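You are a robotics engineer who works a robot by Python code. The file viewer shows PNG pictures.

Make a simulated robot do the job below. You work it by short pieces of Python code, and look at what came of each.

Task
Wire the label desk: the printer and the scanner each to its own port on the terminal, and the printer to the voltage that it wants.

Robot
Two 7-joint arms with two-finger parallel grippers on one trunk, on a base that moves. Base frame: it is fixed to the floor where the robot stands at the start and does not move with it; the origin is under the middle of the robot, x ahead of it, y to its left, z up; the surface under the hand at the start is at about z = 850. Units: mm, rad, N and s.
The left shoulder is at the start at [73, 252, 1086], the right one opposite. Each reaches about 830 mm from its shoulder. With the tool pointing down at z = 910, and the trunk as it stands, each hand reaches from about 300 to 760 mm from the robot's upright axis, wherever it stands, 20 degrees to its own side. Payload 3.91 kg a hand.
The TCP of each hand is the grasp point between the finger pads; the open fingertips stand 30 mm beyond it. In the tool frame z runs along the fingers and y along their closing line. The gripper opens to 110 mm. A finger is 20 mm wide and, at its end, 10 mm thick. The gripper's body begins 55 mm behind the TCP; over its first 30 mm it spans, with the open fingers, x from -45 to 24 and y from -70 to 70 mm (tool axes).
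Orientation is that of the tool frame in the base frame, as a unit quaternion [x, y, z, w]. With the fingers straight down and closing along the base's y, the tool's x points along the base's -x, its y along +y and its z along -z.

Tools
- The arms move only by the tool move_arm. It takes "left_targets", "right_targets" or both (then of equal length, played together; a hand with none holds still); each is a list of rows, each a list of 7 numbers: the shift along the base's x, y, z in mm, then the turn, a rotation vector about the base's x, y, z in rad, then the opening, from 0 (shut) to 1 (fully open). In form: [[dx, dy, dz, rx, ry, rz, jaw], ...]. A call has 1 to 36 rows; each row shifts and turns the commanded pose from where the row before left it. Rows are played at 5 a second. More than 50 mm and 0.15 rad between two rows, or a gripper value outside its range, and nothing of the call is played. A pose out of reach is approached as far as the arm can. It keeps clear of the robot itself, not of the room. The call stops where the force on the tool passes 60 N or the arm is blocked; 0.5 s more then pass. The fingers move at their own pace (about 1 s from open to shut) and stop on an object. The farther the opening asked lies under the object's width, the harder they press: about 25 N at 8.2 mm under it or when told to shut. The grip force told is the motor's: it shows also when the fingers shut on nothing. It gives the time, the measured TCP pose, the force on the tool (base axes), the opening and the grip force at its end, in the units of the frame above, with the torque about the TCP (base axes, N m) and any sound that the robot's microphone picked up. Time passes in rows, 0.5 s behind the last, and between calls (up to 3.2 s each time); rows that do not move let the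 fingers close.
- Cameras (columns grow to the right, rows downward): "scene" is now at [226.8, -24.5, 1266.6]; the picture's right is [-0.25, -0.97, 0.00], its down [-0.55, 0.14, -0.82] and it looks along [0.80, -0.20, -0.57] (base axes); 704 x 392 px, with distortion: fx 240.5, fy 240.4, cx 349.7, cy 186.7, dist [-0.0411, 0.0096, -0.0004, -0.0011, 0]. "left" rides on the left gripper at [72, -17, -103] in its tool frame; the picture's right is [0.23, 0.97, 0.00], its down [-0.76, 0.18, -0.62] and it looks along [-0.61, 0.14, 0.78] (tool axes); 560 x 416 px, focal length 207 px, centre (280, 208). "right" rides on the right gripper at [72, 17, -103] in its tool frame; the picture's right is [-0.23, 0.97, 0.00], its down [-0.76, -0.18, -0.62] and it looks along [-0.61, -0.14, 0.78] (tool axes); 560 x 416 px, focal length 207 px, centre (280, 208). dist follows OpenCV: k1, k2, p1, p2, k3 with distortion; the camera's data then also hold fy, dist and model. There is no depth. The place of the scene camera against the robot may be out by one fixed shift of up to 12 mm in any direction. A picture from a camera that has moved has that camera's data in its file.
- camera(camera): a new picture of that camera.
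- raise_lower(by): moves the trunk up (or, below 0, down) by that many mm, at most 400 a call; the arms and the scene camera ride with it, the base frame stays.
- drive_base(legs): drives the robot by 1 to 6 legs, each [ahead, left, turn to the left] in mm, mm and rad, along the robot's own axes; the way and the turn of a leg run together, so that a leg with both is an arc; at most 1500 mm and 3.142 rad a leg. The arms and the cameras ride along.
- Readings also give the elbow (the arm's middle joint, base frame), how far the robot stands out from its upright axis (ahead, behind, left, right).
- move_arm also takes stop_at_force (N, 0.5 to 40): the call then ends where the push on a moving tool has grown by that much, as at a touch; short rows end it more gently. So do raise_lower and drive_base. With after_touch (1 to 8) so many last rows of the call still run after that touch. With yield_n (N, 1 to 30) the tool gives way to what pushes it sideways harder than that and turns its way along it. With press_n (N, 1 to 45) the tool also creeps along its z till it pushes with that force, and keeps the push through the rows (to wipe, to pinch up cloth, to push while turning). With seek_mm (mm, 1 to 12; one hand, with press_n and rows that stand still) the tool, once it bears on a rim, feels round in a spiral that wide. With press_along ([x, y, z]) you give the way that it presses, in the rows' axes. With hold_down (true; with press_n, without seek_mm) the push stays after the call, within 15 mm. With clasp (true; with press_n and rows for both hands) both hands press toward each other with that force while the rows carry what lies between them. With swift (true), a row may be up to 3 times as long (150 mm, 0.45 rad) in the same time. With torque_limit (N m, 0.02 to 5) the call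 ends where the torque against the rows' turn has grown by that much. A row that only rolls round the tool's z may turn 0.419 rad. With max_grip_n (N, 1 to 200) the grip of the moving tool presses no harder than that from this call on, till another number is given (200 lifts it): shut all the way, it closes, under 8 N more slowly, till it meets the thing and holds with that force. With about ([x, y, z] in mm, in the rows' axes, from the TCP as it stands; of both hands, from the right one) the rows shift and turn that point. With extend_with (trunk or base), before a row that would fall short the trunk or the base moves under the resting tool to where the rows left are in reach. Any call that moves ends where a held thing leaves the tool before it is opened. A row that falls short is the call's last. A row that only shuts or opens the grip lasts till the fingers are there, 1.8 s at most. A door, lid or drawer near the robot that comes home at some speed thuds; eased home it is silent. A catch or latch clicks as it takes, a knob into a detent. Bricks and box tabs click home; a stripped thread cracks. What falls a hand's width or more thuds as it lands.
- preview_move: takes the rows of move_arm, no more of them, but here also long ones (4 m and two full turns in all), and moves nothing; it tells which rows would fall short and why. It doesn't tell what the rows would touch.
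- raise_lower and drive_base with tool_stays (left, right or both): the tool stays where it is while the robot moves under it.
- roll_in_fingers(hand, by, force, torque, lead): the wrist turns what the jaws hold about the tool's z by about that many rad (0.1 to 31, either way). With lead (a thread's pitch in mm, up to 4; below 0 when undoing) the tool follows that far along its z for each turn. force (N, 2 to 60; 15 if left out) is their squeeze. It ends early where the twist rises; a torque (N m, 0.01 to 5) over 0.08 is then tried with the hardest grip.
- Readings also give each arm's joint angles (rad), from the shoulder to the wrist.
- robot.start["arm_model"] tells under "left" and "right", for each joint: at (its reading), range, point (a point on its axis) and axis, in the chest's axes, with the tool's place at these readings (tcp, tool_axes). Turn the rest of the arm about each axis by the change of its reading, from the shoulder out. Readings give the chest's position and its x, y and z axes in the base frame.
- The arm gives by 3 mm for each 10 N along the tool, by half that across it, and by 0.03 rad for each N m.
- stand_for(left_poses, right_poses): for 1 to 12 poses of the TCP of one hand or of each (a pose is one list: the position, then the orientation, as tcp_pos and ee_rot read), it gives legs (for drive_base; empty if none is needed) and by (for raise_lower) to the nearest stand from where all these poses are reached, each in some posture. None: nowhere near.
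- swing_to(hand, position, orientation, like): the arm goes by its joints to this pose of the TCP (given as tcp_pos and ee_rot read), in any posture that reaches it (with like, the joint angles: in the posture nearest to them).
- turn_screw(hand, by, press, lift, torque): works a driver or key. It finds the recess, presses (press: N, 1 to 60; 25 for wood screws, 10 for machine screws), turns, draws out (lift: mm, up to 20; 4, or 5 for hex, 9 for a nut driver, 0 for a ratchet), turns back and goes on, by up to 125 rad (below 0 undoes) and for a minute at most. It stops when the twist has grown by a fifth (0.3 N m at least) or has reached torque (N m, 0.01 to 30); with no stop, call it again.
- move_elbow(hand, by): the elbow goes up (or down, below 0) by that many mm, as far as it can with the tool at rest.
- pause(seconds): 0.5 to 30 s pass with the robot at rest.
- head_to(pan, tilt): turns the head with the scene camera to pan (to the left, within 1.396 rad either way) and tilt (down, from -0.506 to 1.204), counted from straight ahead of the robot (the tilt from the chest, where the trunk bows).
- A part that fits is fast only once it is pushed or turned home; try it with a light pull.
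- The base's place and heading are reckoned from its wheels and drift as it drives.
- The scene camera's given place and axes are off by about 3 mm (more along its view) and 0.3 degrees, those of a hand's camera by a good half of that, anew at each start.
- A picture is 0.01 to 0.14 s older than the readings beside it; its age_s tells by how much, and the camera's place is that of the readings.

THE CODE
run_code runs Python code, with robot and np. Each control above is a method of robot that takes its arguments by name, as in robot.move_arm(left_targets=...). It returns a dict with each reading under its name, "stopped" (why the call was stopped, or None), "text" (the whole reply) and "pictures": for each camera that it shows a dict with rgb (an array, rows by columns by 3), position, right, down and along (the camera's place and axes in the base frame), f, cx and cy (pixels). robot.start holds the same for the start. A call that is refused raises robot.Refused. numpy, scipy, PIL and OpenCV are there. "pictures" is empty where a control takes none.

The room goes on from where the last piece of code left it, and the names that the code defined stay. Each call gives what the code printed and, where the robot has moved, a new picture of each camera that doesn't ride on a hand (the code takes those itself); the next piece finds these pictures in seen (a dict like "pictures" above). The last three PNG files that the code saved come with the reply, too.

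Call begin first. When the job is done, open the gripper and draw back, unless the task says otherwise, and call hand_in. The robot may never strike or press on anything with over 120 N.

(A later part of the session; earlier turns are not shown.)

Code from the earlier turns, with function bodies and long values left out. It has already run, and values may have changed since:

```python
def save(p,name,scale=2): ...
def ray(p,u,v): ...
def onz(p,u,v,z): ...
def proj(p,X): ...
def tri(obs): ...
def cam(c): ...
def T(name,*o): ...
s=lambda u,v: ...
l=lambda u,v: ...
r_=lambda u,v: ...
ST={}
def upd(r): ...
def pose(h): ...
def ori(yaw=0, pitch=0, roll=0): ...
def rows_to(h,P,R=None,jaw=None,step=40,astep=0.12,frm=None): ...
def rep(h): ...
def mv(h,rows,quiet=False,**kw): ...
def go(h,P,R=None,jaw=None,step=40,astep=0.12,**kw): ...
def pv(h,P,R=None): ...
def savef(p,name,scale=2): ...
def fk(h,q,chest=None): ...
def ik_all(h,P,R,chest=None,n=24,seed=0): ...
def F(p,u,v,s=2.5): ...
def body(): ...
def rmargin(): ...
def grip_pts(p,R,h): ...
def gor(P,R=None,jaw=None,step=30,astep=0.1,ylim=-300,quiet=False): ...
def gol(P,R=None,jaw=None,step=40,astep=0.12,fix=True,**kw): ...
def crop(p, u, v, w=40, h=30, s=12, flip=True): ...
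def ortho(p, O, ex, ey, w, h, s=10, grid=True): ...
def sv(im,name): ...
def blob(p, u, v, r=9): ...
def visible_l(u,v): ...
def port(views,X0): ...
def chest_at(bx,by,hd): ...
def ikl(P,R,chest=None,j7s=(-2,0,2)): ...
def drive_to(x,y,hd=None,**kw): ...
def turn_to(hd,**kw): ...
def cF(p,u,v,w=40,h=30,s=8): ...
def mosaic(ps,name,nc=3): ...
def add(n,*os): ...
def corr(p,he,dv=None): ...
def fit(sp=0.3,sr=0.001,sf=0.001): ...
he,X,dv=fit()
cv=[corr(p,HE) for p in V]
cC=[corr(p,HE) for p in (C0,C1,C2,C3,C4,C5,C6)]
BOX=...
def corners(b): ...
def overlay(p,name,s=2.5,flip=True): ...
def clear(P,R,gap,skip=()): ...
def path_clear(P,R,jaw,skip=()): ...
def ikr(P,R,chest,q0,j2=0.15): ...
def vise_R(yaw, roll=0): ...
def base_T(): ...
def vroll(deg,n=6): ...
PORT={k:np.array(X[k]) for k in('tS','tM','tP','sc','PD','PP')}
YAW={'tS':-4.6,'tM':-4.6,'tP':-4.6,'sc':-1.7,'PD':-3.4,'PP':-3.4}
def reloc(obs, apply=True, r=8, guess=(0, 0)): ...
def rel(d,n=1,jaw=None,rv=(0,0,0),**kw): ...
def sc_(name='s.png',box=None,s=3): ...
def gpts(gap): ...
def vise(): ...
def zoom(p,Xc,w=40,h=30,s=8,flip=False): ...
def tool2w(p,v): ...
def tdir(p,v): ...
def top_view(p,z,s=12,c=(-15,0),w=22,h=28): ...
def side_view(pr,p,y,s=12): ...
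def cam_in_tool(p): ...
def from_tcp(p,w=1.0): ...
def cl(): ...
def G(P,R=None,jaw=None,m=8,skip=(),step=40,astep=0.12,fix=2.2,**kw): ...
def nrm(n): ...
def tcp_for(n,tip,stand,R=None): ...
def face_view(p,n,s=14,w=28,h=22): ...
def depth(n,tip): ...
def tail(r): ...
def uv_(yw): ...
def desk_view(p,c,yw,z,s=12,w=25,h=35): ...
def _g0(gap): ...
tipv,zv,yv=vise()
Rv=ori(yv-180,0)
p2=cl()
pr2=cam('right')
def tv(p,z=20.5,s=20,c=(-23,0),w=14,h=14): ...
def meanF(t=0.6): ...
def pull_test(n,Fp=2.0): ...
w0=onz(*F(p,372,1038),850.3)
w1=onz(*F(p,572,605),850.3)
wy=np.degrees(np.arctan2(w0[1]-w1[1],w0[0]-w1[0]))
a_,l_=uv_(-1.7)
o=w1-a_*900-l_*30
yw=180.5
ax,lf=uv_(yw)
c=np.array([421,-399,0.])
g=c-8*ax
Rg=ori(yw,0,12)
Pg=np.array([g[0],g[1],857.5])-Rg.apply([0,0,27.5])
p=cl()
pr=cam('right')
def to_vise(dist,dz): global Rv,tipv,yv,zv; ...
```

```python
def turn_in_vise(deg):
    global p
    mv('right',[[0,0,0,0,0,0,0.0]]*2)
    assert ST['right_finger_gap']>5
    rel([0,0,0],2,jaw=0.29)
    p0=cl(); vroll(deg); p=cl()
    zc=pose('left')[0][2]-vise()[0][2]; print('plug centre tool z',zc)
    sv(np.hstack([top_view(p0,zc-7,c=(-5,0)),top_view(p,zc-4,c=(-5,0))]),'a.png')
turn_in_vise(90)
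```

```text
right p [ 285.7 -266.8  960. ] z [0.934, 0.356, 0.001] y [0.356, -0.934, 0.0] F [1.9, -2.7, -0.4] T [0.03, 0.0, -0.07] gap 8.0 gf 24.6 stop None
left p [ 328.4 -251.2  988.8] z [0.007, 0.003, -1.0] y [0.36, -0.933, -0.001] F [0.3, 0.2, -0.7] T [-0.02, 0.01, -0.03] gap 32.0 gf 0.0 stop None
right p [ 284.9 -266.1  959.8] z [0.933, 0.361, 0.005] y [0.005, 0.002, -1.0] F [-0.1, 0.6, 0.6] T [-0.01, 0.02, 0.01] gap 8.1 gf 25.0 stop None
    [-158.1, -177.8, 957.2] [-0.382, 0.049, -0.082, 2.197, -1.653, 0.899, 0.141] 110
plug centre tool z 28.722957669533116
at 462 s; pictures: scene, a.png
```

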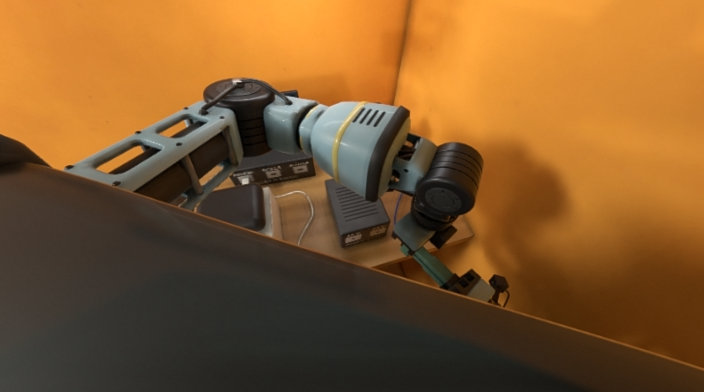

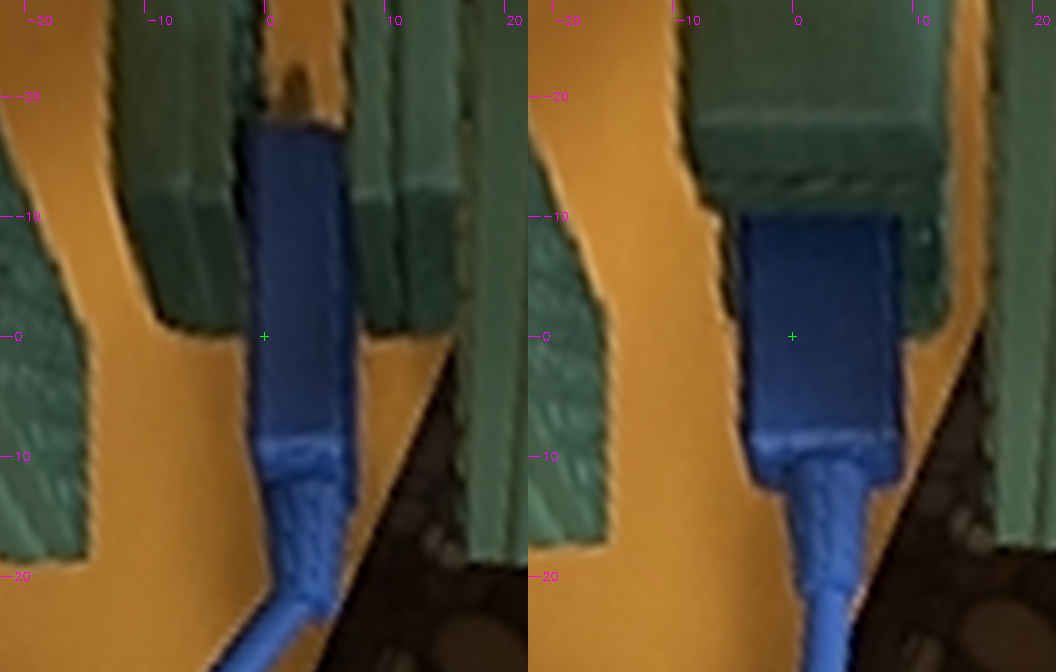

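```python
def regrip(d):
    global p2,pr2
    rel(tdir(p,d),3,stop_at_force=3)
    rel([0,0,0],2,jaw=0.0); assert ST['left_finger_gap']>10
    mv('right',[[0,0,0,0,0,0,0.3]]*2)
    rel(zv*25,3)
    G([360,-235,982],ori(-50,0),step=20,stop_at_force=3)
    p2=cl(); pr2=cam('right')
    sv(np.hstack([top_view(p2,18),side_view(pr2,p2,0)]),'a.png'); sc_(box=(170,60,530,320),s=3)
regrip([-1.5,-2.3,7])
```

```text
left p [ 326.7 -249.9  981.4] z [0.007, 0.003, -1.0] y [0.362, -0.932, -0.0] F [1.5, -1.1, 0.1] T [0.01, -0.02, -0.02] gap 32.0 gf 0.0 stop None
left p [ 326.6 -249.5  981.3] z [0.005, -0.005, -1.0] y [0.362, -0.932, 0.007] F [-0.7, 0.1, -0.8] T [-0.01, 0.01, 0.01] gap 12.9 gf 25.0 stop None
right p [ 285.  -266.1  959.8] z [0.933, 0.36, 0.0] y [0.0, 0.0, -1.0] F [0.9, 0.3, 0.0] T [-0.03, -0.02, -0.02] gap 33.0 gf 0.0 stop None
left p [ 350.6 -242.4  982.7] z [0.003, -0.006, -1.0] y [0.362, -0.932, 0.006] F [0.0, -0.1, 0.3] T [-0.01, 0.01, 0.04] gap 12.9 gf 25.0 stop None
at [ 359.5 -233.4  981.2] ypr [-49.8  -0.   -0.5] F [-0.1, -0.3, -1.1] gap 12.8 clr (32.1, 'ps') elb [531.2, 22.2, 1134.7] j7 1.386
at 470 s; pictures: scene, a.png, s.png
```

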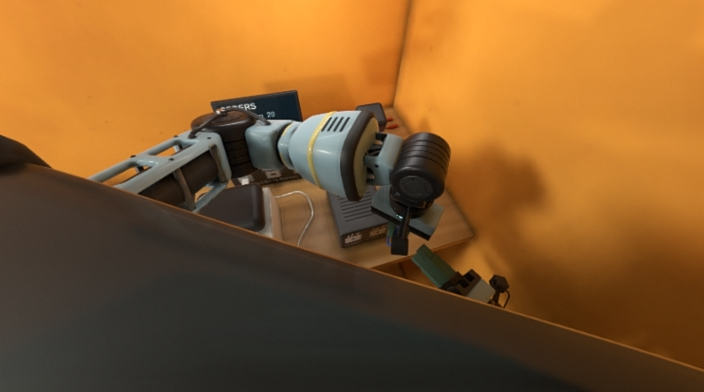

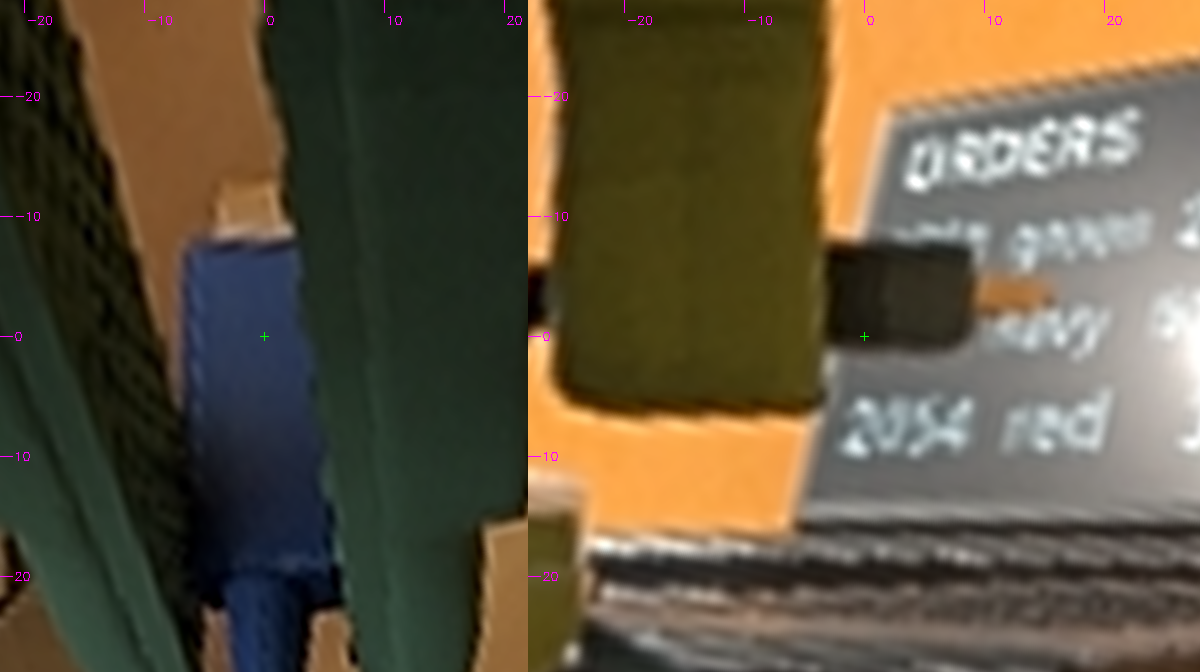

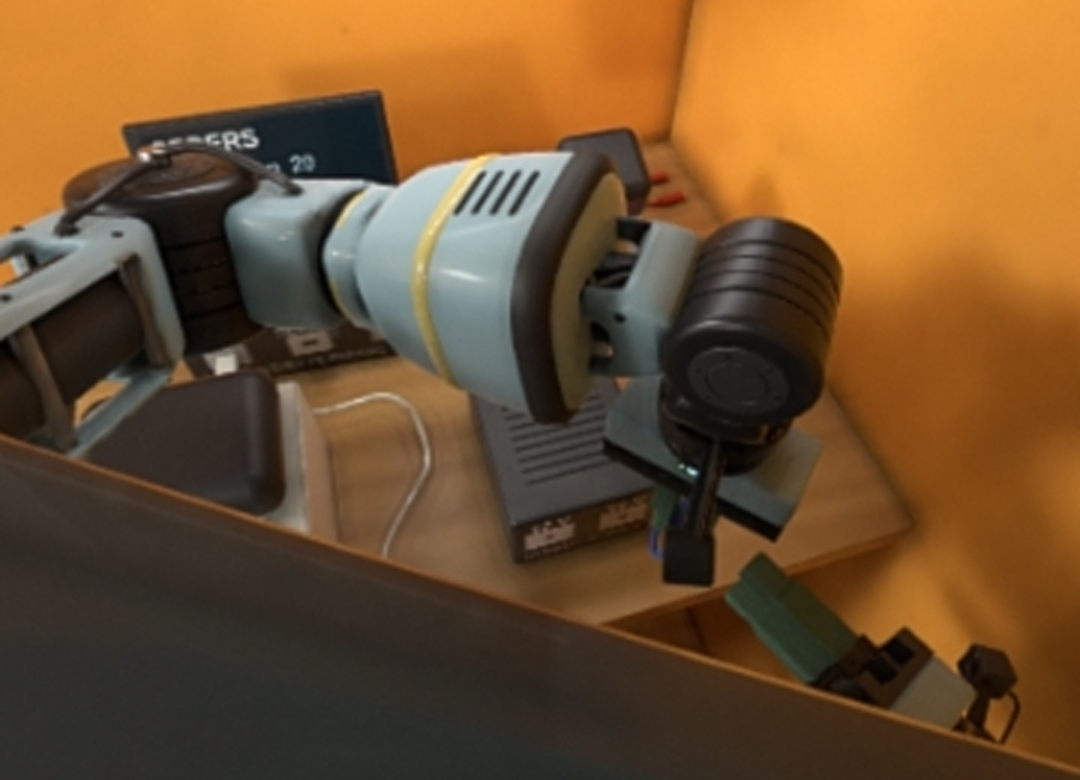

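```python
TIP=np.array([-29.3,0,20.6])
sv(np.hstack([ortho(pr2,tool2w(p2,[0,-20,-80]),tdir(p2,[-1,0,0]),tdir(p2,[0,0,1]),120,120,4)]),'a.png')
print(corners(BOX['head']))
hs=[ortho(q,[660,-280,995],[1,0,0],[0,0,-1],70,70,4) for q in (cC[1],cC[0])]
hs=[ortho(cv[3],[660,-250,995],[1,0,0],[0,0,-1],70,70,5),ortho(cC[0],[660,-250,995],[1,0,0],[0,0,-1],70,70,5)]
sv(np.hstack(hs),'b.png')
sv(np.hstack([cF(cC[0],775,580,40,40,8),cF(cC[4],120,830,60,80,4)]),'c.png')
```

```text
[[ 627.12 -323.72  970.  ]
 [ 627.12 -323.72 1030.  ]
 [ 629.97 -251.77  970.  ]
 [ 629.97 -251.77 1030.  ]
 [ 702.06 -326.69  970.  ]
 [ 702.06 -326.69 1030.  ]
 [ 704.91 -254.75  970.  ]
 [ 704.91 -254.75 1030.  ]]
at 470 s; pictures: a.png, b.png, c.png
```

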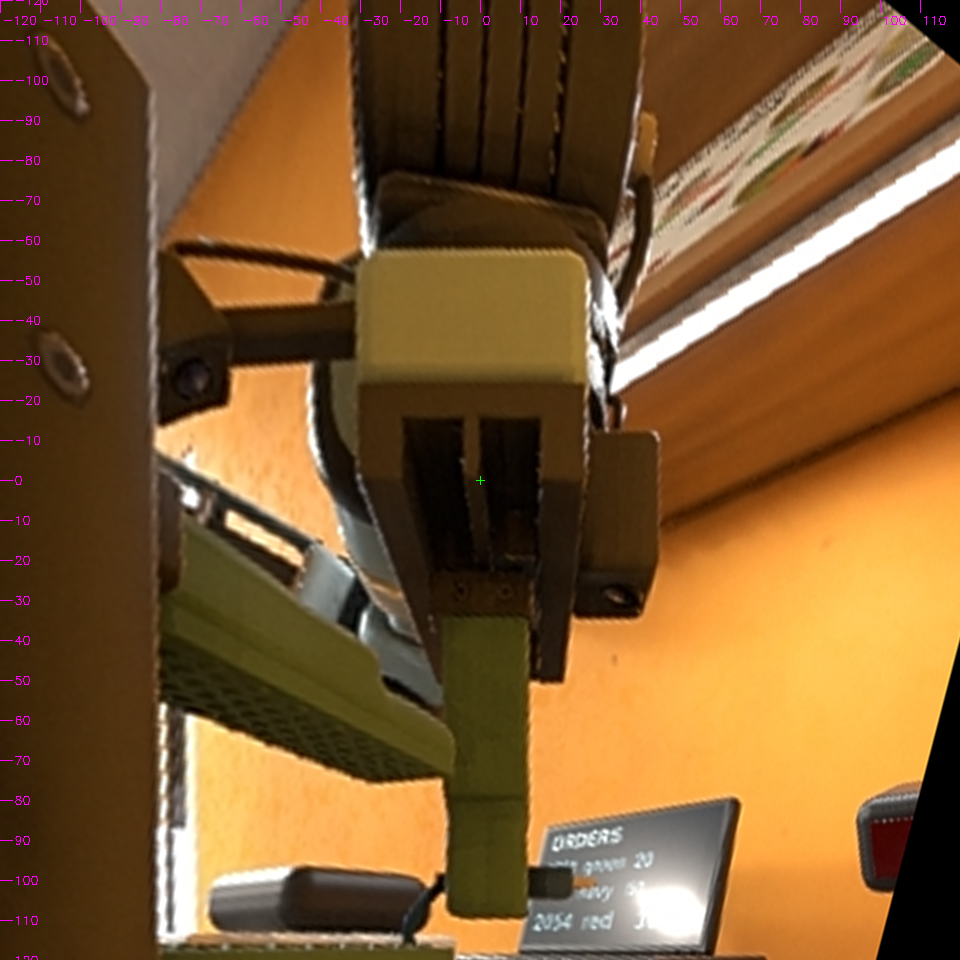

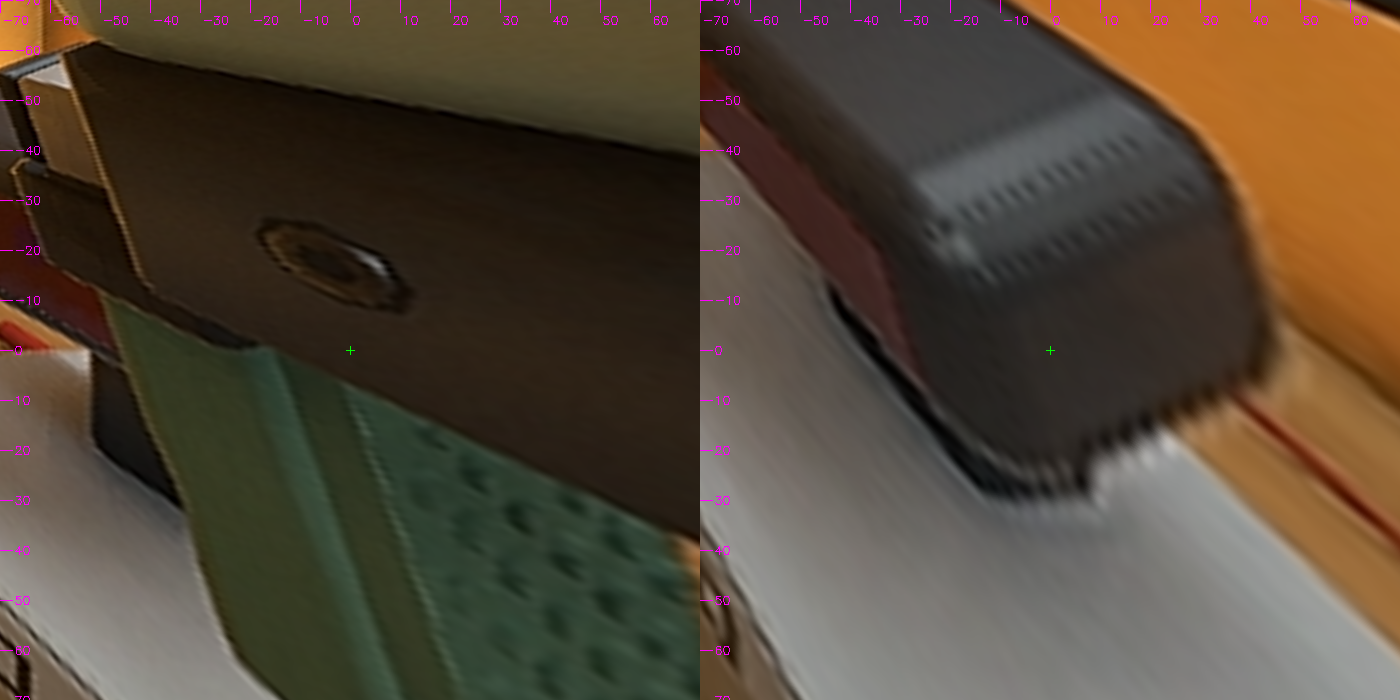

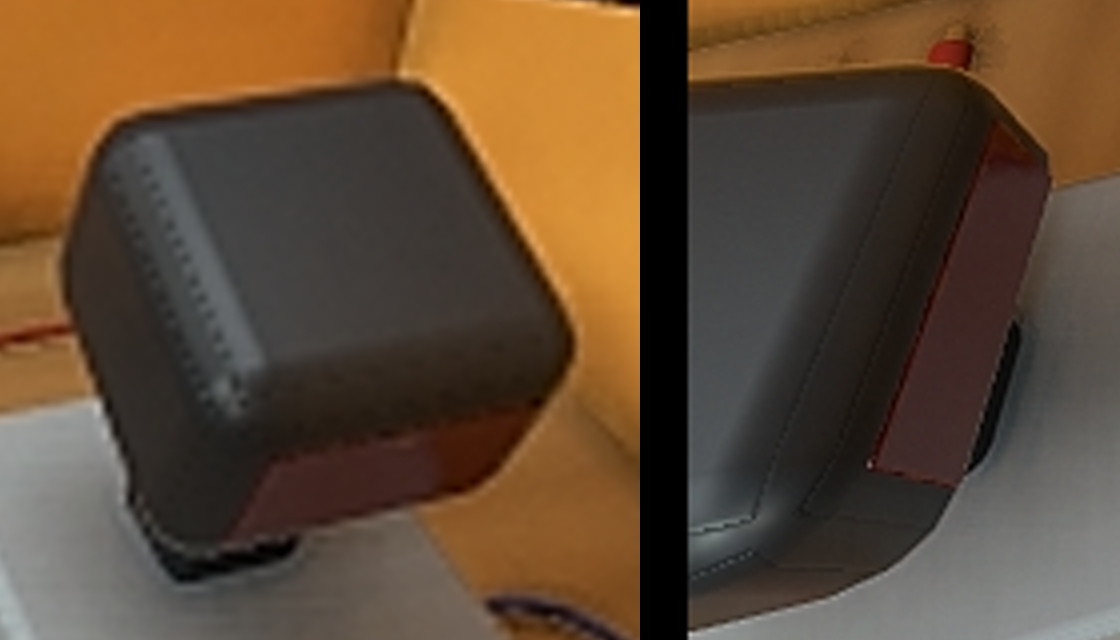

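```python
def gpts(gap):
    P=_g0(gap); P[(P[:,0]==-45)&(P[:,2]<=-55)&(np.abs(P[:,1])>30)&(P[:,2]>-120),0]=-27
    P[(P[:,0]==-45)&(P[:,2]==-112),2]=-95
    return np.vstack([P,[[-45,y,z] for y in(-28,0,28) for z in(-50,-70)],[[-27,y,-130] for y in(-60,0,60)]])
def cc_(p,u0,v0,s,x,y,w,h):
    _,a,b=F(p,u0,v0); return (p,a-(x-w*s)/s,b-(y-h*s)/s)
for n,(a,b) in dict(TL=((272,463),(872,466)),TR=((541,405),(993,122)),BL=((228,535),(955,487)),BR=((478,486),(1048,170))).items():
    Xw,res=tri([cc_(cC[0],775,580,8,*a,40,40),cc_(cC[4],120,830,4,b[0]-688+48,b[1],60,80)]); print(n,Xw-X['sc'],res)
print(PORT['sc'],YAW['sc'])
```

```text
TL [ 23.87  24.44 115.89] [[-0.1, -0.2], [0.7, -0.2]]
TR [ 21.21 -26.08 116.28] [[-0.1, -0.1], [0.2, -0.0]]
BL [29.95 25.36 93.21] [[-0.3, -0.7], [2.3, -0.7]]
BR [ 34.77 -31.41  83.04] [[-0.1, -0.1], [0.4, -0.0]]
[ 602.31 -285.69  895.4 ] -2.2718037865299125
at 470 s; pictures: none, as the robot has not moved
```

```python
tipv,zv,yv=vise(); Rv=ori(yv-180,0)
G(tipv+zv*50+[0,0,20.6],Rv,step=25,stop_at_force=3)
G(tipv+zv*15.5+[0,0,20.6],Rv,step=10,stop_at_force=3)
mv('right',[[0,0,0,0,0,0,0.0]]*2); assert ST['right_finger_gap']>5
rel([0,0,0],2,jaw=0.29)
P,R=pose('left'); pc_=P+R.apply([0,0,20.6]); R2=ori(yv-180,12)
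G(pc_-R2.apply([0,0,21]),R2,step=10,astep=0.06,fix=0,stop_at_force=3)
p=cl()
def plug_view(p,al,zc,dz=-4,s=12,c=(-5,0),w=22,h=28):
    # plane of the level plug in a tool pitched by al; dz: offset of the plane (down +)
    f=np.array([-np.cos(np.radians(al)),0,np.sin(np.radians(al))]); dn=np.array([np.sin(np.radians(al)),0,np.cos(np.radians(al))])
    O=np.array([0,c[1],zc])-f*c[0]+dn*dz
    return ortho(p,tool2w(p,O),tdir(p,[0,-1,0]),tdir(p,-f),w,h,s)
sv(plug_view(p,12,21),'a.png'); print(pose('left')[0],vise()[0])
```

```text
at [ 360.4 -237.5  981.2] ypr [-158.9    0.     0.1] F [0.0, -0.1, 0.1] gap 12.9 clr (31.2, 'ps') elb [542.6, 10.9, 1179.9] j7 -0.473 
at [ 327.8 -250.   981.4] ypr [-158.6    0.1   -0. ] F [0.2, 0.9, 0.4] gap 12.9 clr (39.3, 'ps') elb [526.2, -14.8, 1179.6] j7 -0.396 
right p [ 285.2 -266.3  959.9] z [0.933, 0.36, 0.0] y [0.0, 0.0, -1.0] F [0.0, -0.2, -0.1] T [-0.01, -0.01, 0.0] gap 7.8 gf 24.6 stop None
left p [ 327.7 -250.1  981.3] z [-0.002, -0.0, -1.0] y [0.365, -0.931, -0.0] F [0.1, 0.2, 0.5] T [0.01, 0.01, 0.02] gap 32.0 gf 0.0 stop None
at [ 332.9 -248.7  981.5] ypr [-159.    11.6   -0.2] F [-0.9, 0.1, -0.7] gap 32.0 clr (64.4, 'ps') elb [544.6, 21.3, 1162.3] j7 -0.517 
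[ 332.7 -248.8  981.5] [ 313.19 -255.5   959.8 ]
at 479 s; pictures: scene, a.png
```

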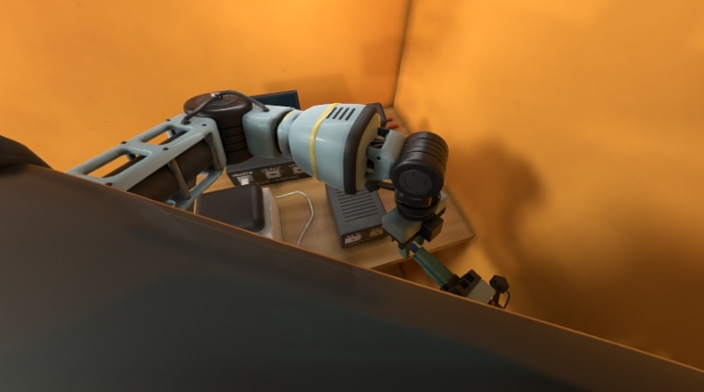

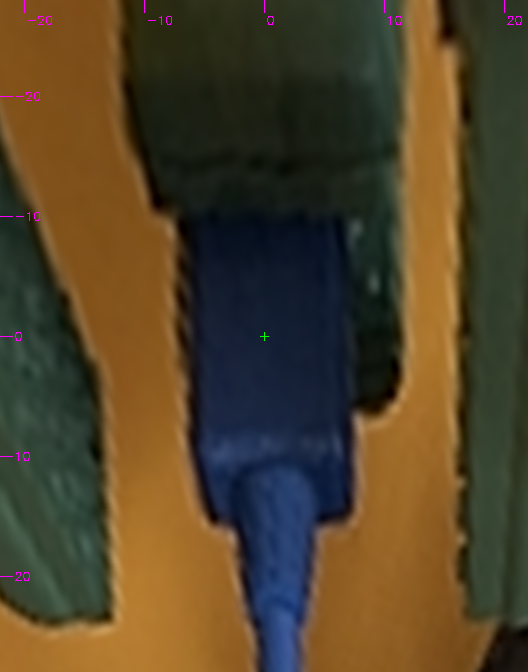

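```python
rel(-zv*1.5,1)
rel([0,0,0],2,jaw=0.0); assert ST['left_finger_gap']>10
mv('right',[[0,0,0,0,0,0,0.3]]*2)
rel(zv*25,3)
G([362,-237,982],ori(-50,12),step=20,stop_at_force=3)
p2=cl(); pr2=cam('right')
a_,l_=uv_(-50)
sv(np.hstack([plug_view(p2,12,21,c=(-15,0)),ortho(pr2,tool2w(p2,[0,0,21])+a_*15,a_,[0,0,-1],28,28,12)]),'a.png')
```

```text
left p [ 329.8 -249.5  982.3] z [-0.19, -0.069, -0.979] y [0.358, -0.934, -0.003] F [0.0, 0.4, -0.2] T [0.01, -0.04, -0.01] gap 32.0 gf 0.2 stop None
left p [ 329.8 -249.6  982.3] z [-0.189, -0.072, -0.979] y [0.36, -0.933, -0.001] F [1.4, -1.2, 0.6] T [-0.04, 0.03, 0.07] gap 12.9 gf 25.0 stop None
right p [ 285.9 -265.5  960.2] z [0.933, 0.36, 0.0] y [0.0, 0.0, -1.0] F [0.3, -0.7, 0.1] T [0.03, 0.02, 0.01] gap 32.7 gf 0.0 stop None
left p [ 352.7 -239.4  980.5] z [-0.19, -0.069, -0.979] y [0.358, -0.934, -0.003] F [0.4, -0.5, 0.3] T [0.0, -0.02, -0.02] gap 12.9 gf 25.2 stop None
at [ 363.1 -237.1  982.2] ypr [-50.   12.    0.1] F [-0.2, -0.5, 0.3] gap 12.8 clr (30.2, 'ps') elb [526.1, 29.8, 1117.9] j7 1.422
at 486 s; pictures: scene, a.png
```

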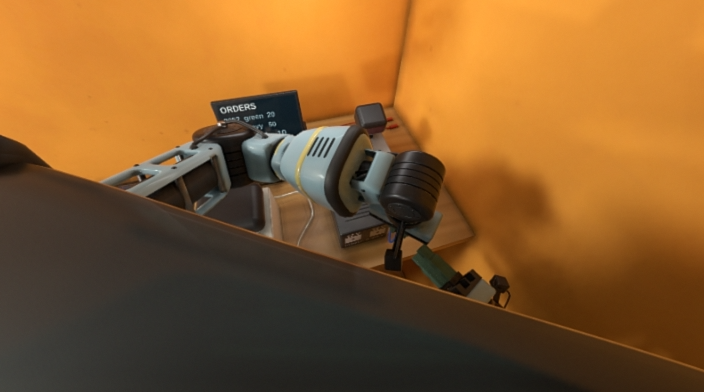

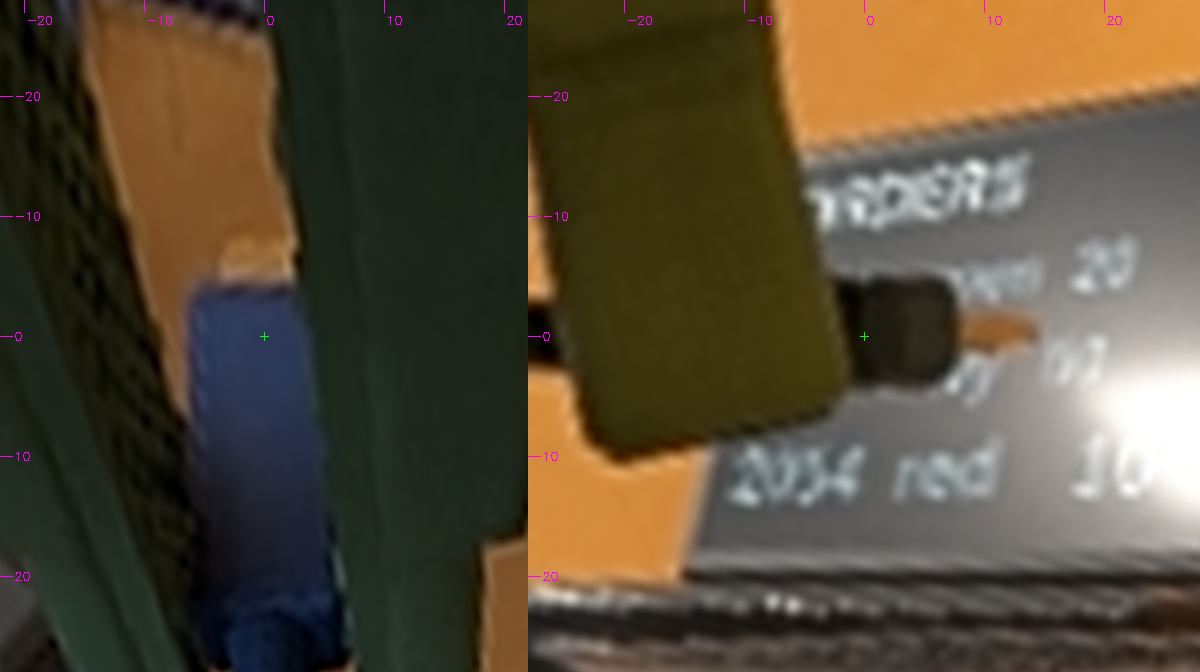

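```python
AL=12; fv=np.array([-np.cos(np.radians(AL)),0,np.sin(np.radians(AL))]); TIP=np.array([0,0,21.])+27*fv
o,yb,d,w,z0,z1=BOX['head']; a_,l_=uv_(YAW['sc']); BOX['head']=((PORT['sc']+19*a_-36*l_)[:2].tolist(),YAW['sc'],82,72,970,1042)
R=ori(YAW['sc'],AL); P,_=tcp_for('sc',TIP,12,R); print(P,clear(P,R,13),clear(tcp_for('sc',TIP,-7,R)[0],R,13))
G([420,-285,1005],ori(-20,AL),step=25,fix=0,stop_at_force=3)
G(P+[-10,-10,65],R,step=25,fix=0,stop_at_force=3); pa=cl(); savef(pa,'b.png',2.5)
G(P+[0,-10,15],R,step=25,fix=0,stop_at_force=3)
G(P,R,step=15,stop_at_force=3)
nx,ny=nrm('sc')
def pv_(p,zc=21,dz=-1.25,s=20,c=(-26,0),w=14,h=14):
    im=plug_view(p,AL,zc,dz,s=s,c=c,w=w,h=h).astype(float); im=np.clip(im*(200/np.percentile(im,97)),0,255); return im.astype(np.uint8)
p=cl(); sv(np.hstack([pv_(p,s=14,w=22,h=22),face_view(p,'sc')]),'a.png')
def depth2(p,n):
    d=tool2w(p,TIP)-PORT[n]; nx,ny=nrm(n); return np.round([d@nx,d@ny,d[2]],1)
print(depth2(p,'sc'))
```

```text
[ 558.97 -283.97  915.94] [(9.7, 'ps'), (27.0, 'scn'), (28.7, 'head')] [(8.0, 'scn'), (9.7, 'head'), (11.7, 'ps')]
at [ 418.9 -284.7 1005. ] ypr [-20.1  12.2   0.4] F [-0.3, 0.4, -0.3] gap 12.8 clr (29.2, 'ps') elb [526.2, -1.7, 1156.4] j7 1.77 
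at [ 549.4 -294.5  981.1] ypr [-2.1 12.1 -0.2] F [-0.2, -0.7, 0.2] gap 12.9 clr (31.9, 'ps') elb [536.4, 13.5, 1157.6] j7 1.698 
at [ 561.6 -295.1  929.8] ypr [-2.1 12.1 -0.1] F [0.0, -0.7, -0.1] gap 12.8 clr (19.8, 'ps') elb [529.8, 17.1, 1138.8] j7 1.667 
at [ 557.6 -282.7  916.1] ypr [-2.6 12.  -0.2] F [-1.0, -0.6, 0.7] gap 12.8 clr (9.8, 'ps') elb [532.3, 26.6, 1129.9] j7 1.676 
[-13.6   1.6   1. ]
at 500 s; pictures: scene, b.png, a.png
```

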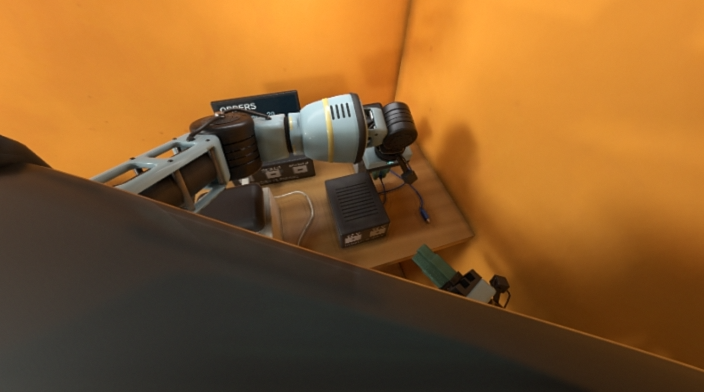

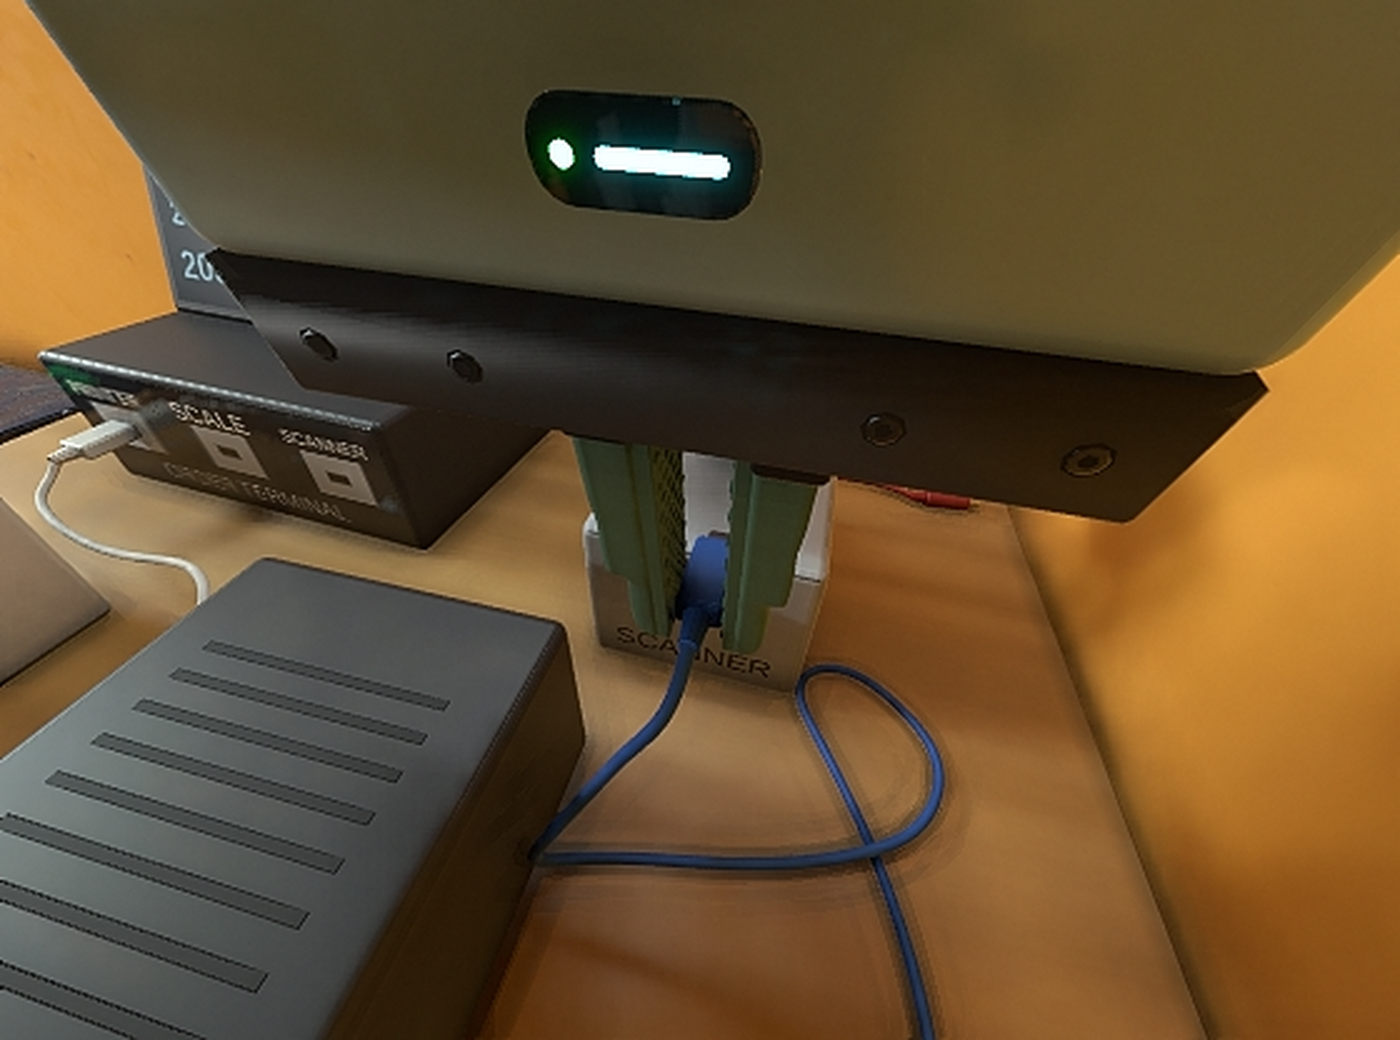

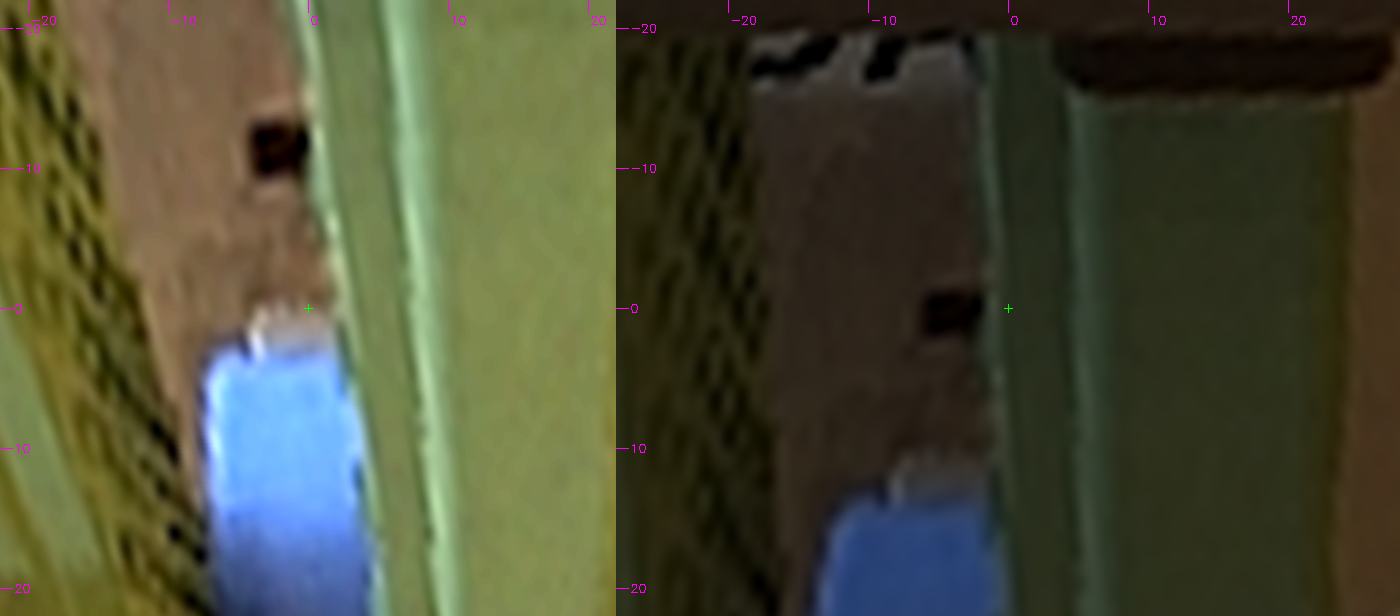

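```python
rel(nx*7-ny*0.55+[0,0,-1.3],3,stop_at_force=3); p0=cl(); print(depth2(p0,'sc'))
r=rel(nx*10,13,stop_at_force=3); tail(r)
p=cl(); print(depth2(p,'sc')); sv(np.hstack([pv_(p0),pv_(p)]),'a.png')
```

```text
left p [ 563.1 -283.4  914.8] z [0.207, -0.013, -0.978] y [0.045, 0.999, -0.003] F [-0.6, 0.1, 0.2] T [0.02, 0.0, 0.0] gap 12.8 gf 24.8 stop None
[-7.5  0.5 -0.7]
left p [ 570.3 -282.7  916.4] z [0.207, -0.013, -0.978] y [0.045, 0.999, -0.003] F [-0.9, -1.3, -0.2] T [-0.01, 0.03, -0.03] gap 12.8 gf 24.6 stop stopped in row 11 (left hand): the force on the tool changed by as much as was asked; the commanded pose now lies on the row's line, as far along as the tool got
   | ['stops so far: 2', "stopped in row 11 (left hand): the force on the tool changed by as much as was asked; the commanded pose now lies on the row's line, as far along as the tool got"]
[-1.   1.9 -0. ]
at 505 s; pictures: scene, a.png
```

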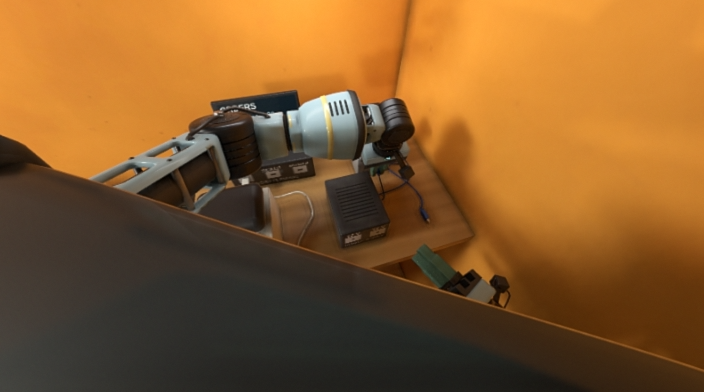

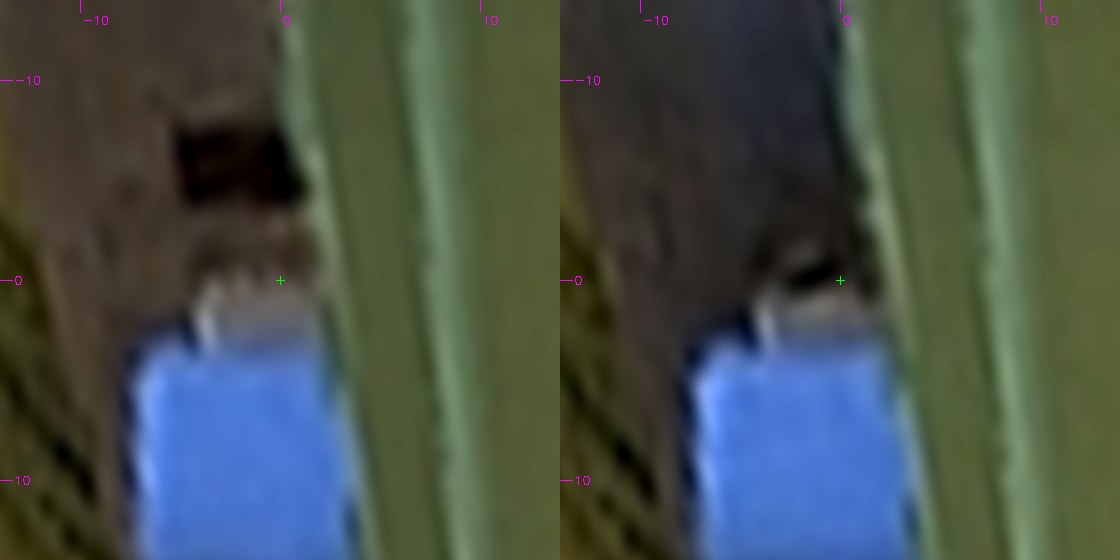

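```python
r=rel(nx*9,18,stop_at_force=13); tail(r)
p1=cl(); print(depth2(p1,'sc')); sv(np.hstack([pv_(p),pv_(p1)]),'a.png')
```

```text
left p [ 575.  -283.7  915.3] z [0.199, -0.013, -0.98] y [0.049, 0.999, -0.003] F [-7.9, 0.9, -0.1] T [0.03, 0.14, 0.0] gap 12.8 gf 25.1 stop None
   >> heard: snap
   | ['heard: snap', 'stops so far: 2']
[ 4.   0.7 -0.8]
at 509 s; pictures: scene, a.png
```

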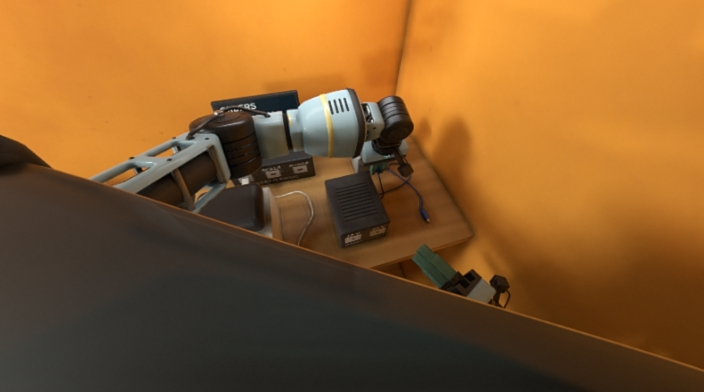

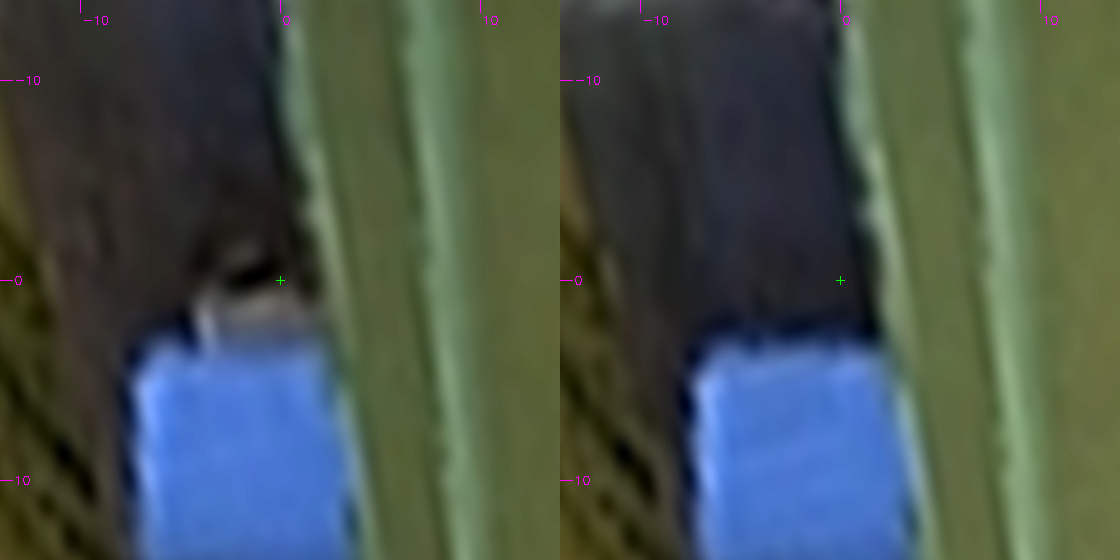

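```python
p3=pull_test('sc')
rel([0,0,0],2,jaw=0.22)
rel(R.apply([0,0,-30]),3,stop_at_force=4)
p4=cl()
G([530,-300,1010],R,m=3,step=25,fix=0)
p5=cl(); savef(p5,'b.png',2.5)
G([470,-330,1030],ori(-100,0),jaw=0.4,fix=0)
G([450,-340,990],ori(-170,0),fix=0)
p=cl(); savef(p,'c.png',2.5)
sv(np.hstack([pv_(p3),ortho(p4,PORT['sc']+[-15,0,4],-ny,-nx,28,28,10)]),'a.png')
```

```text
pull 2.4 after backing 6.4 [ 2.3 -1.6  0.1]
left p [ 573.3 -283.6  915.6] z [0.209, -0.013, -0.978] y [0.047, 0.999, -0.003] F [0.0, 0.7, -0.2] T [0.03, -0.03, 0.01] gap 23.8 gf 0.0 stop None
left p [ 568.2 -282.1  944.5] z [0.209, -0.015, -0.978] y [0.047, 0.999, -0.005] F [-0.4, -0.1, 0.3] T [0.02, 0.01, 0.0] gap 23.8 gf 0.0 stop None
at [ 530.1 -300.7 1009.3] ypr [-2.  11.8  0.4] F [-0.4, 0.4, -0.1] gap 23.8 clr (9.0, 'ps') elb [535.4, 4.2, 1173.0] j7 1.747 
at [ 469.7 -331.3 1030.9] ypr [-100.     0.4   -0.2] F [-0.4, -0.7, 0.1] gap 43.6 clr (52.1, 'ps') elb [526.0, -25.8, 1201.1] j7 0.103 
at [ 449.8 -338.6  990.7] ypr [-170.2   -0.3    0.3] F [0.8, 0.1, -0.3] gap 43.6 clr (56.7, 'wallR') elb [514.5, -34.7, 1192.6] j7 -1.087
at 526 s; pictures: scene, b.png, c.png, a.png
```

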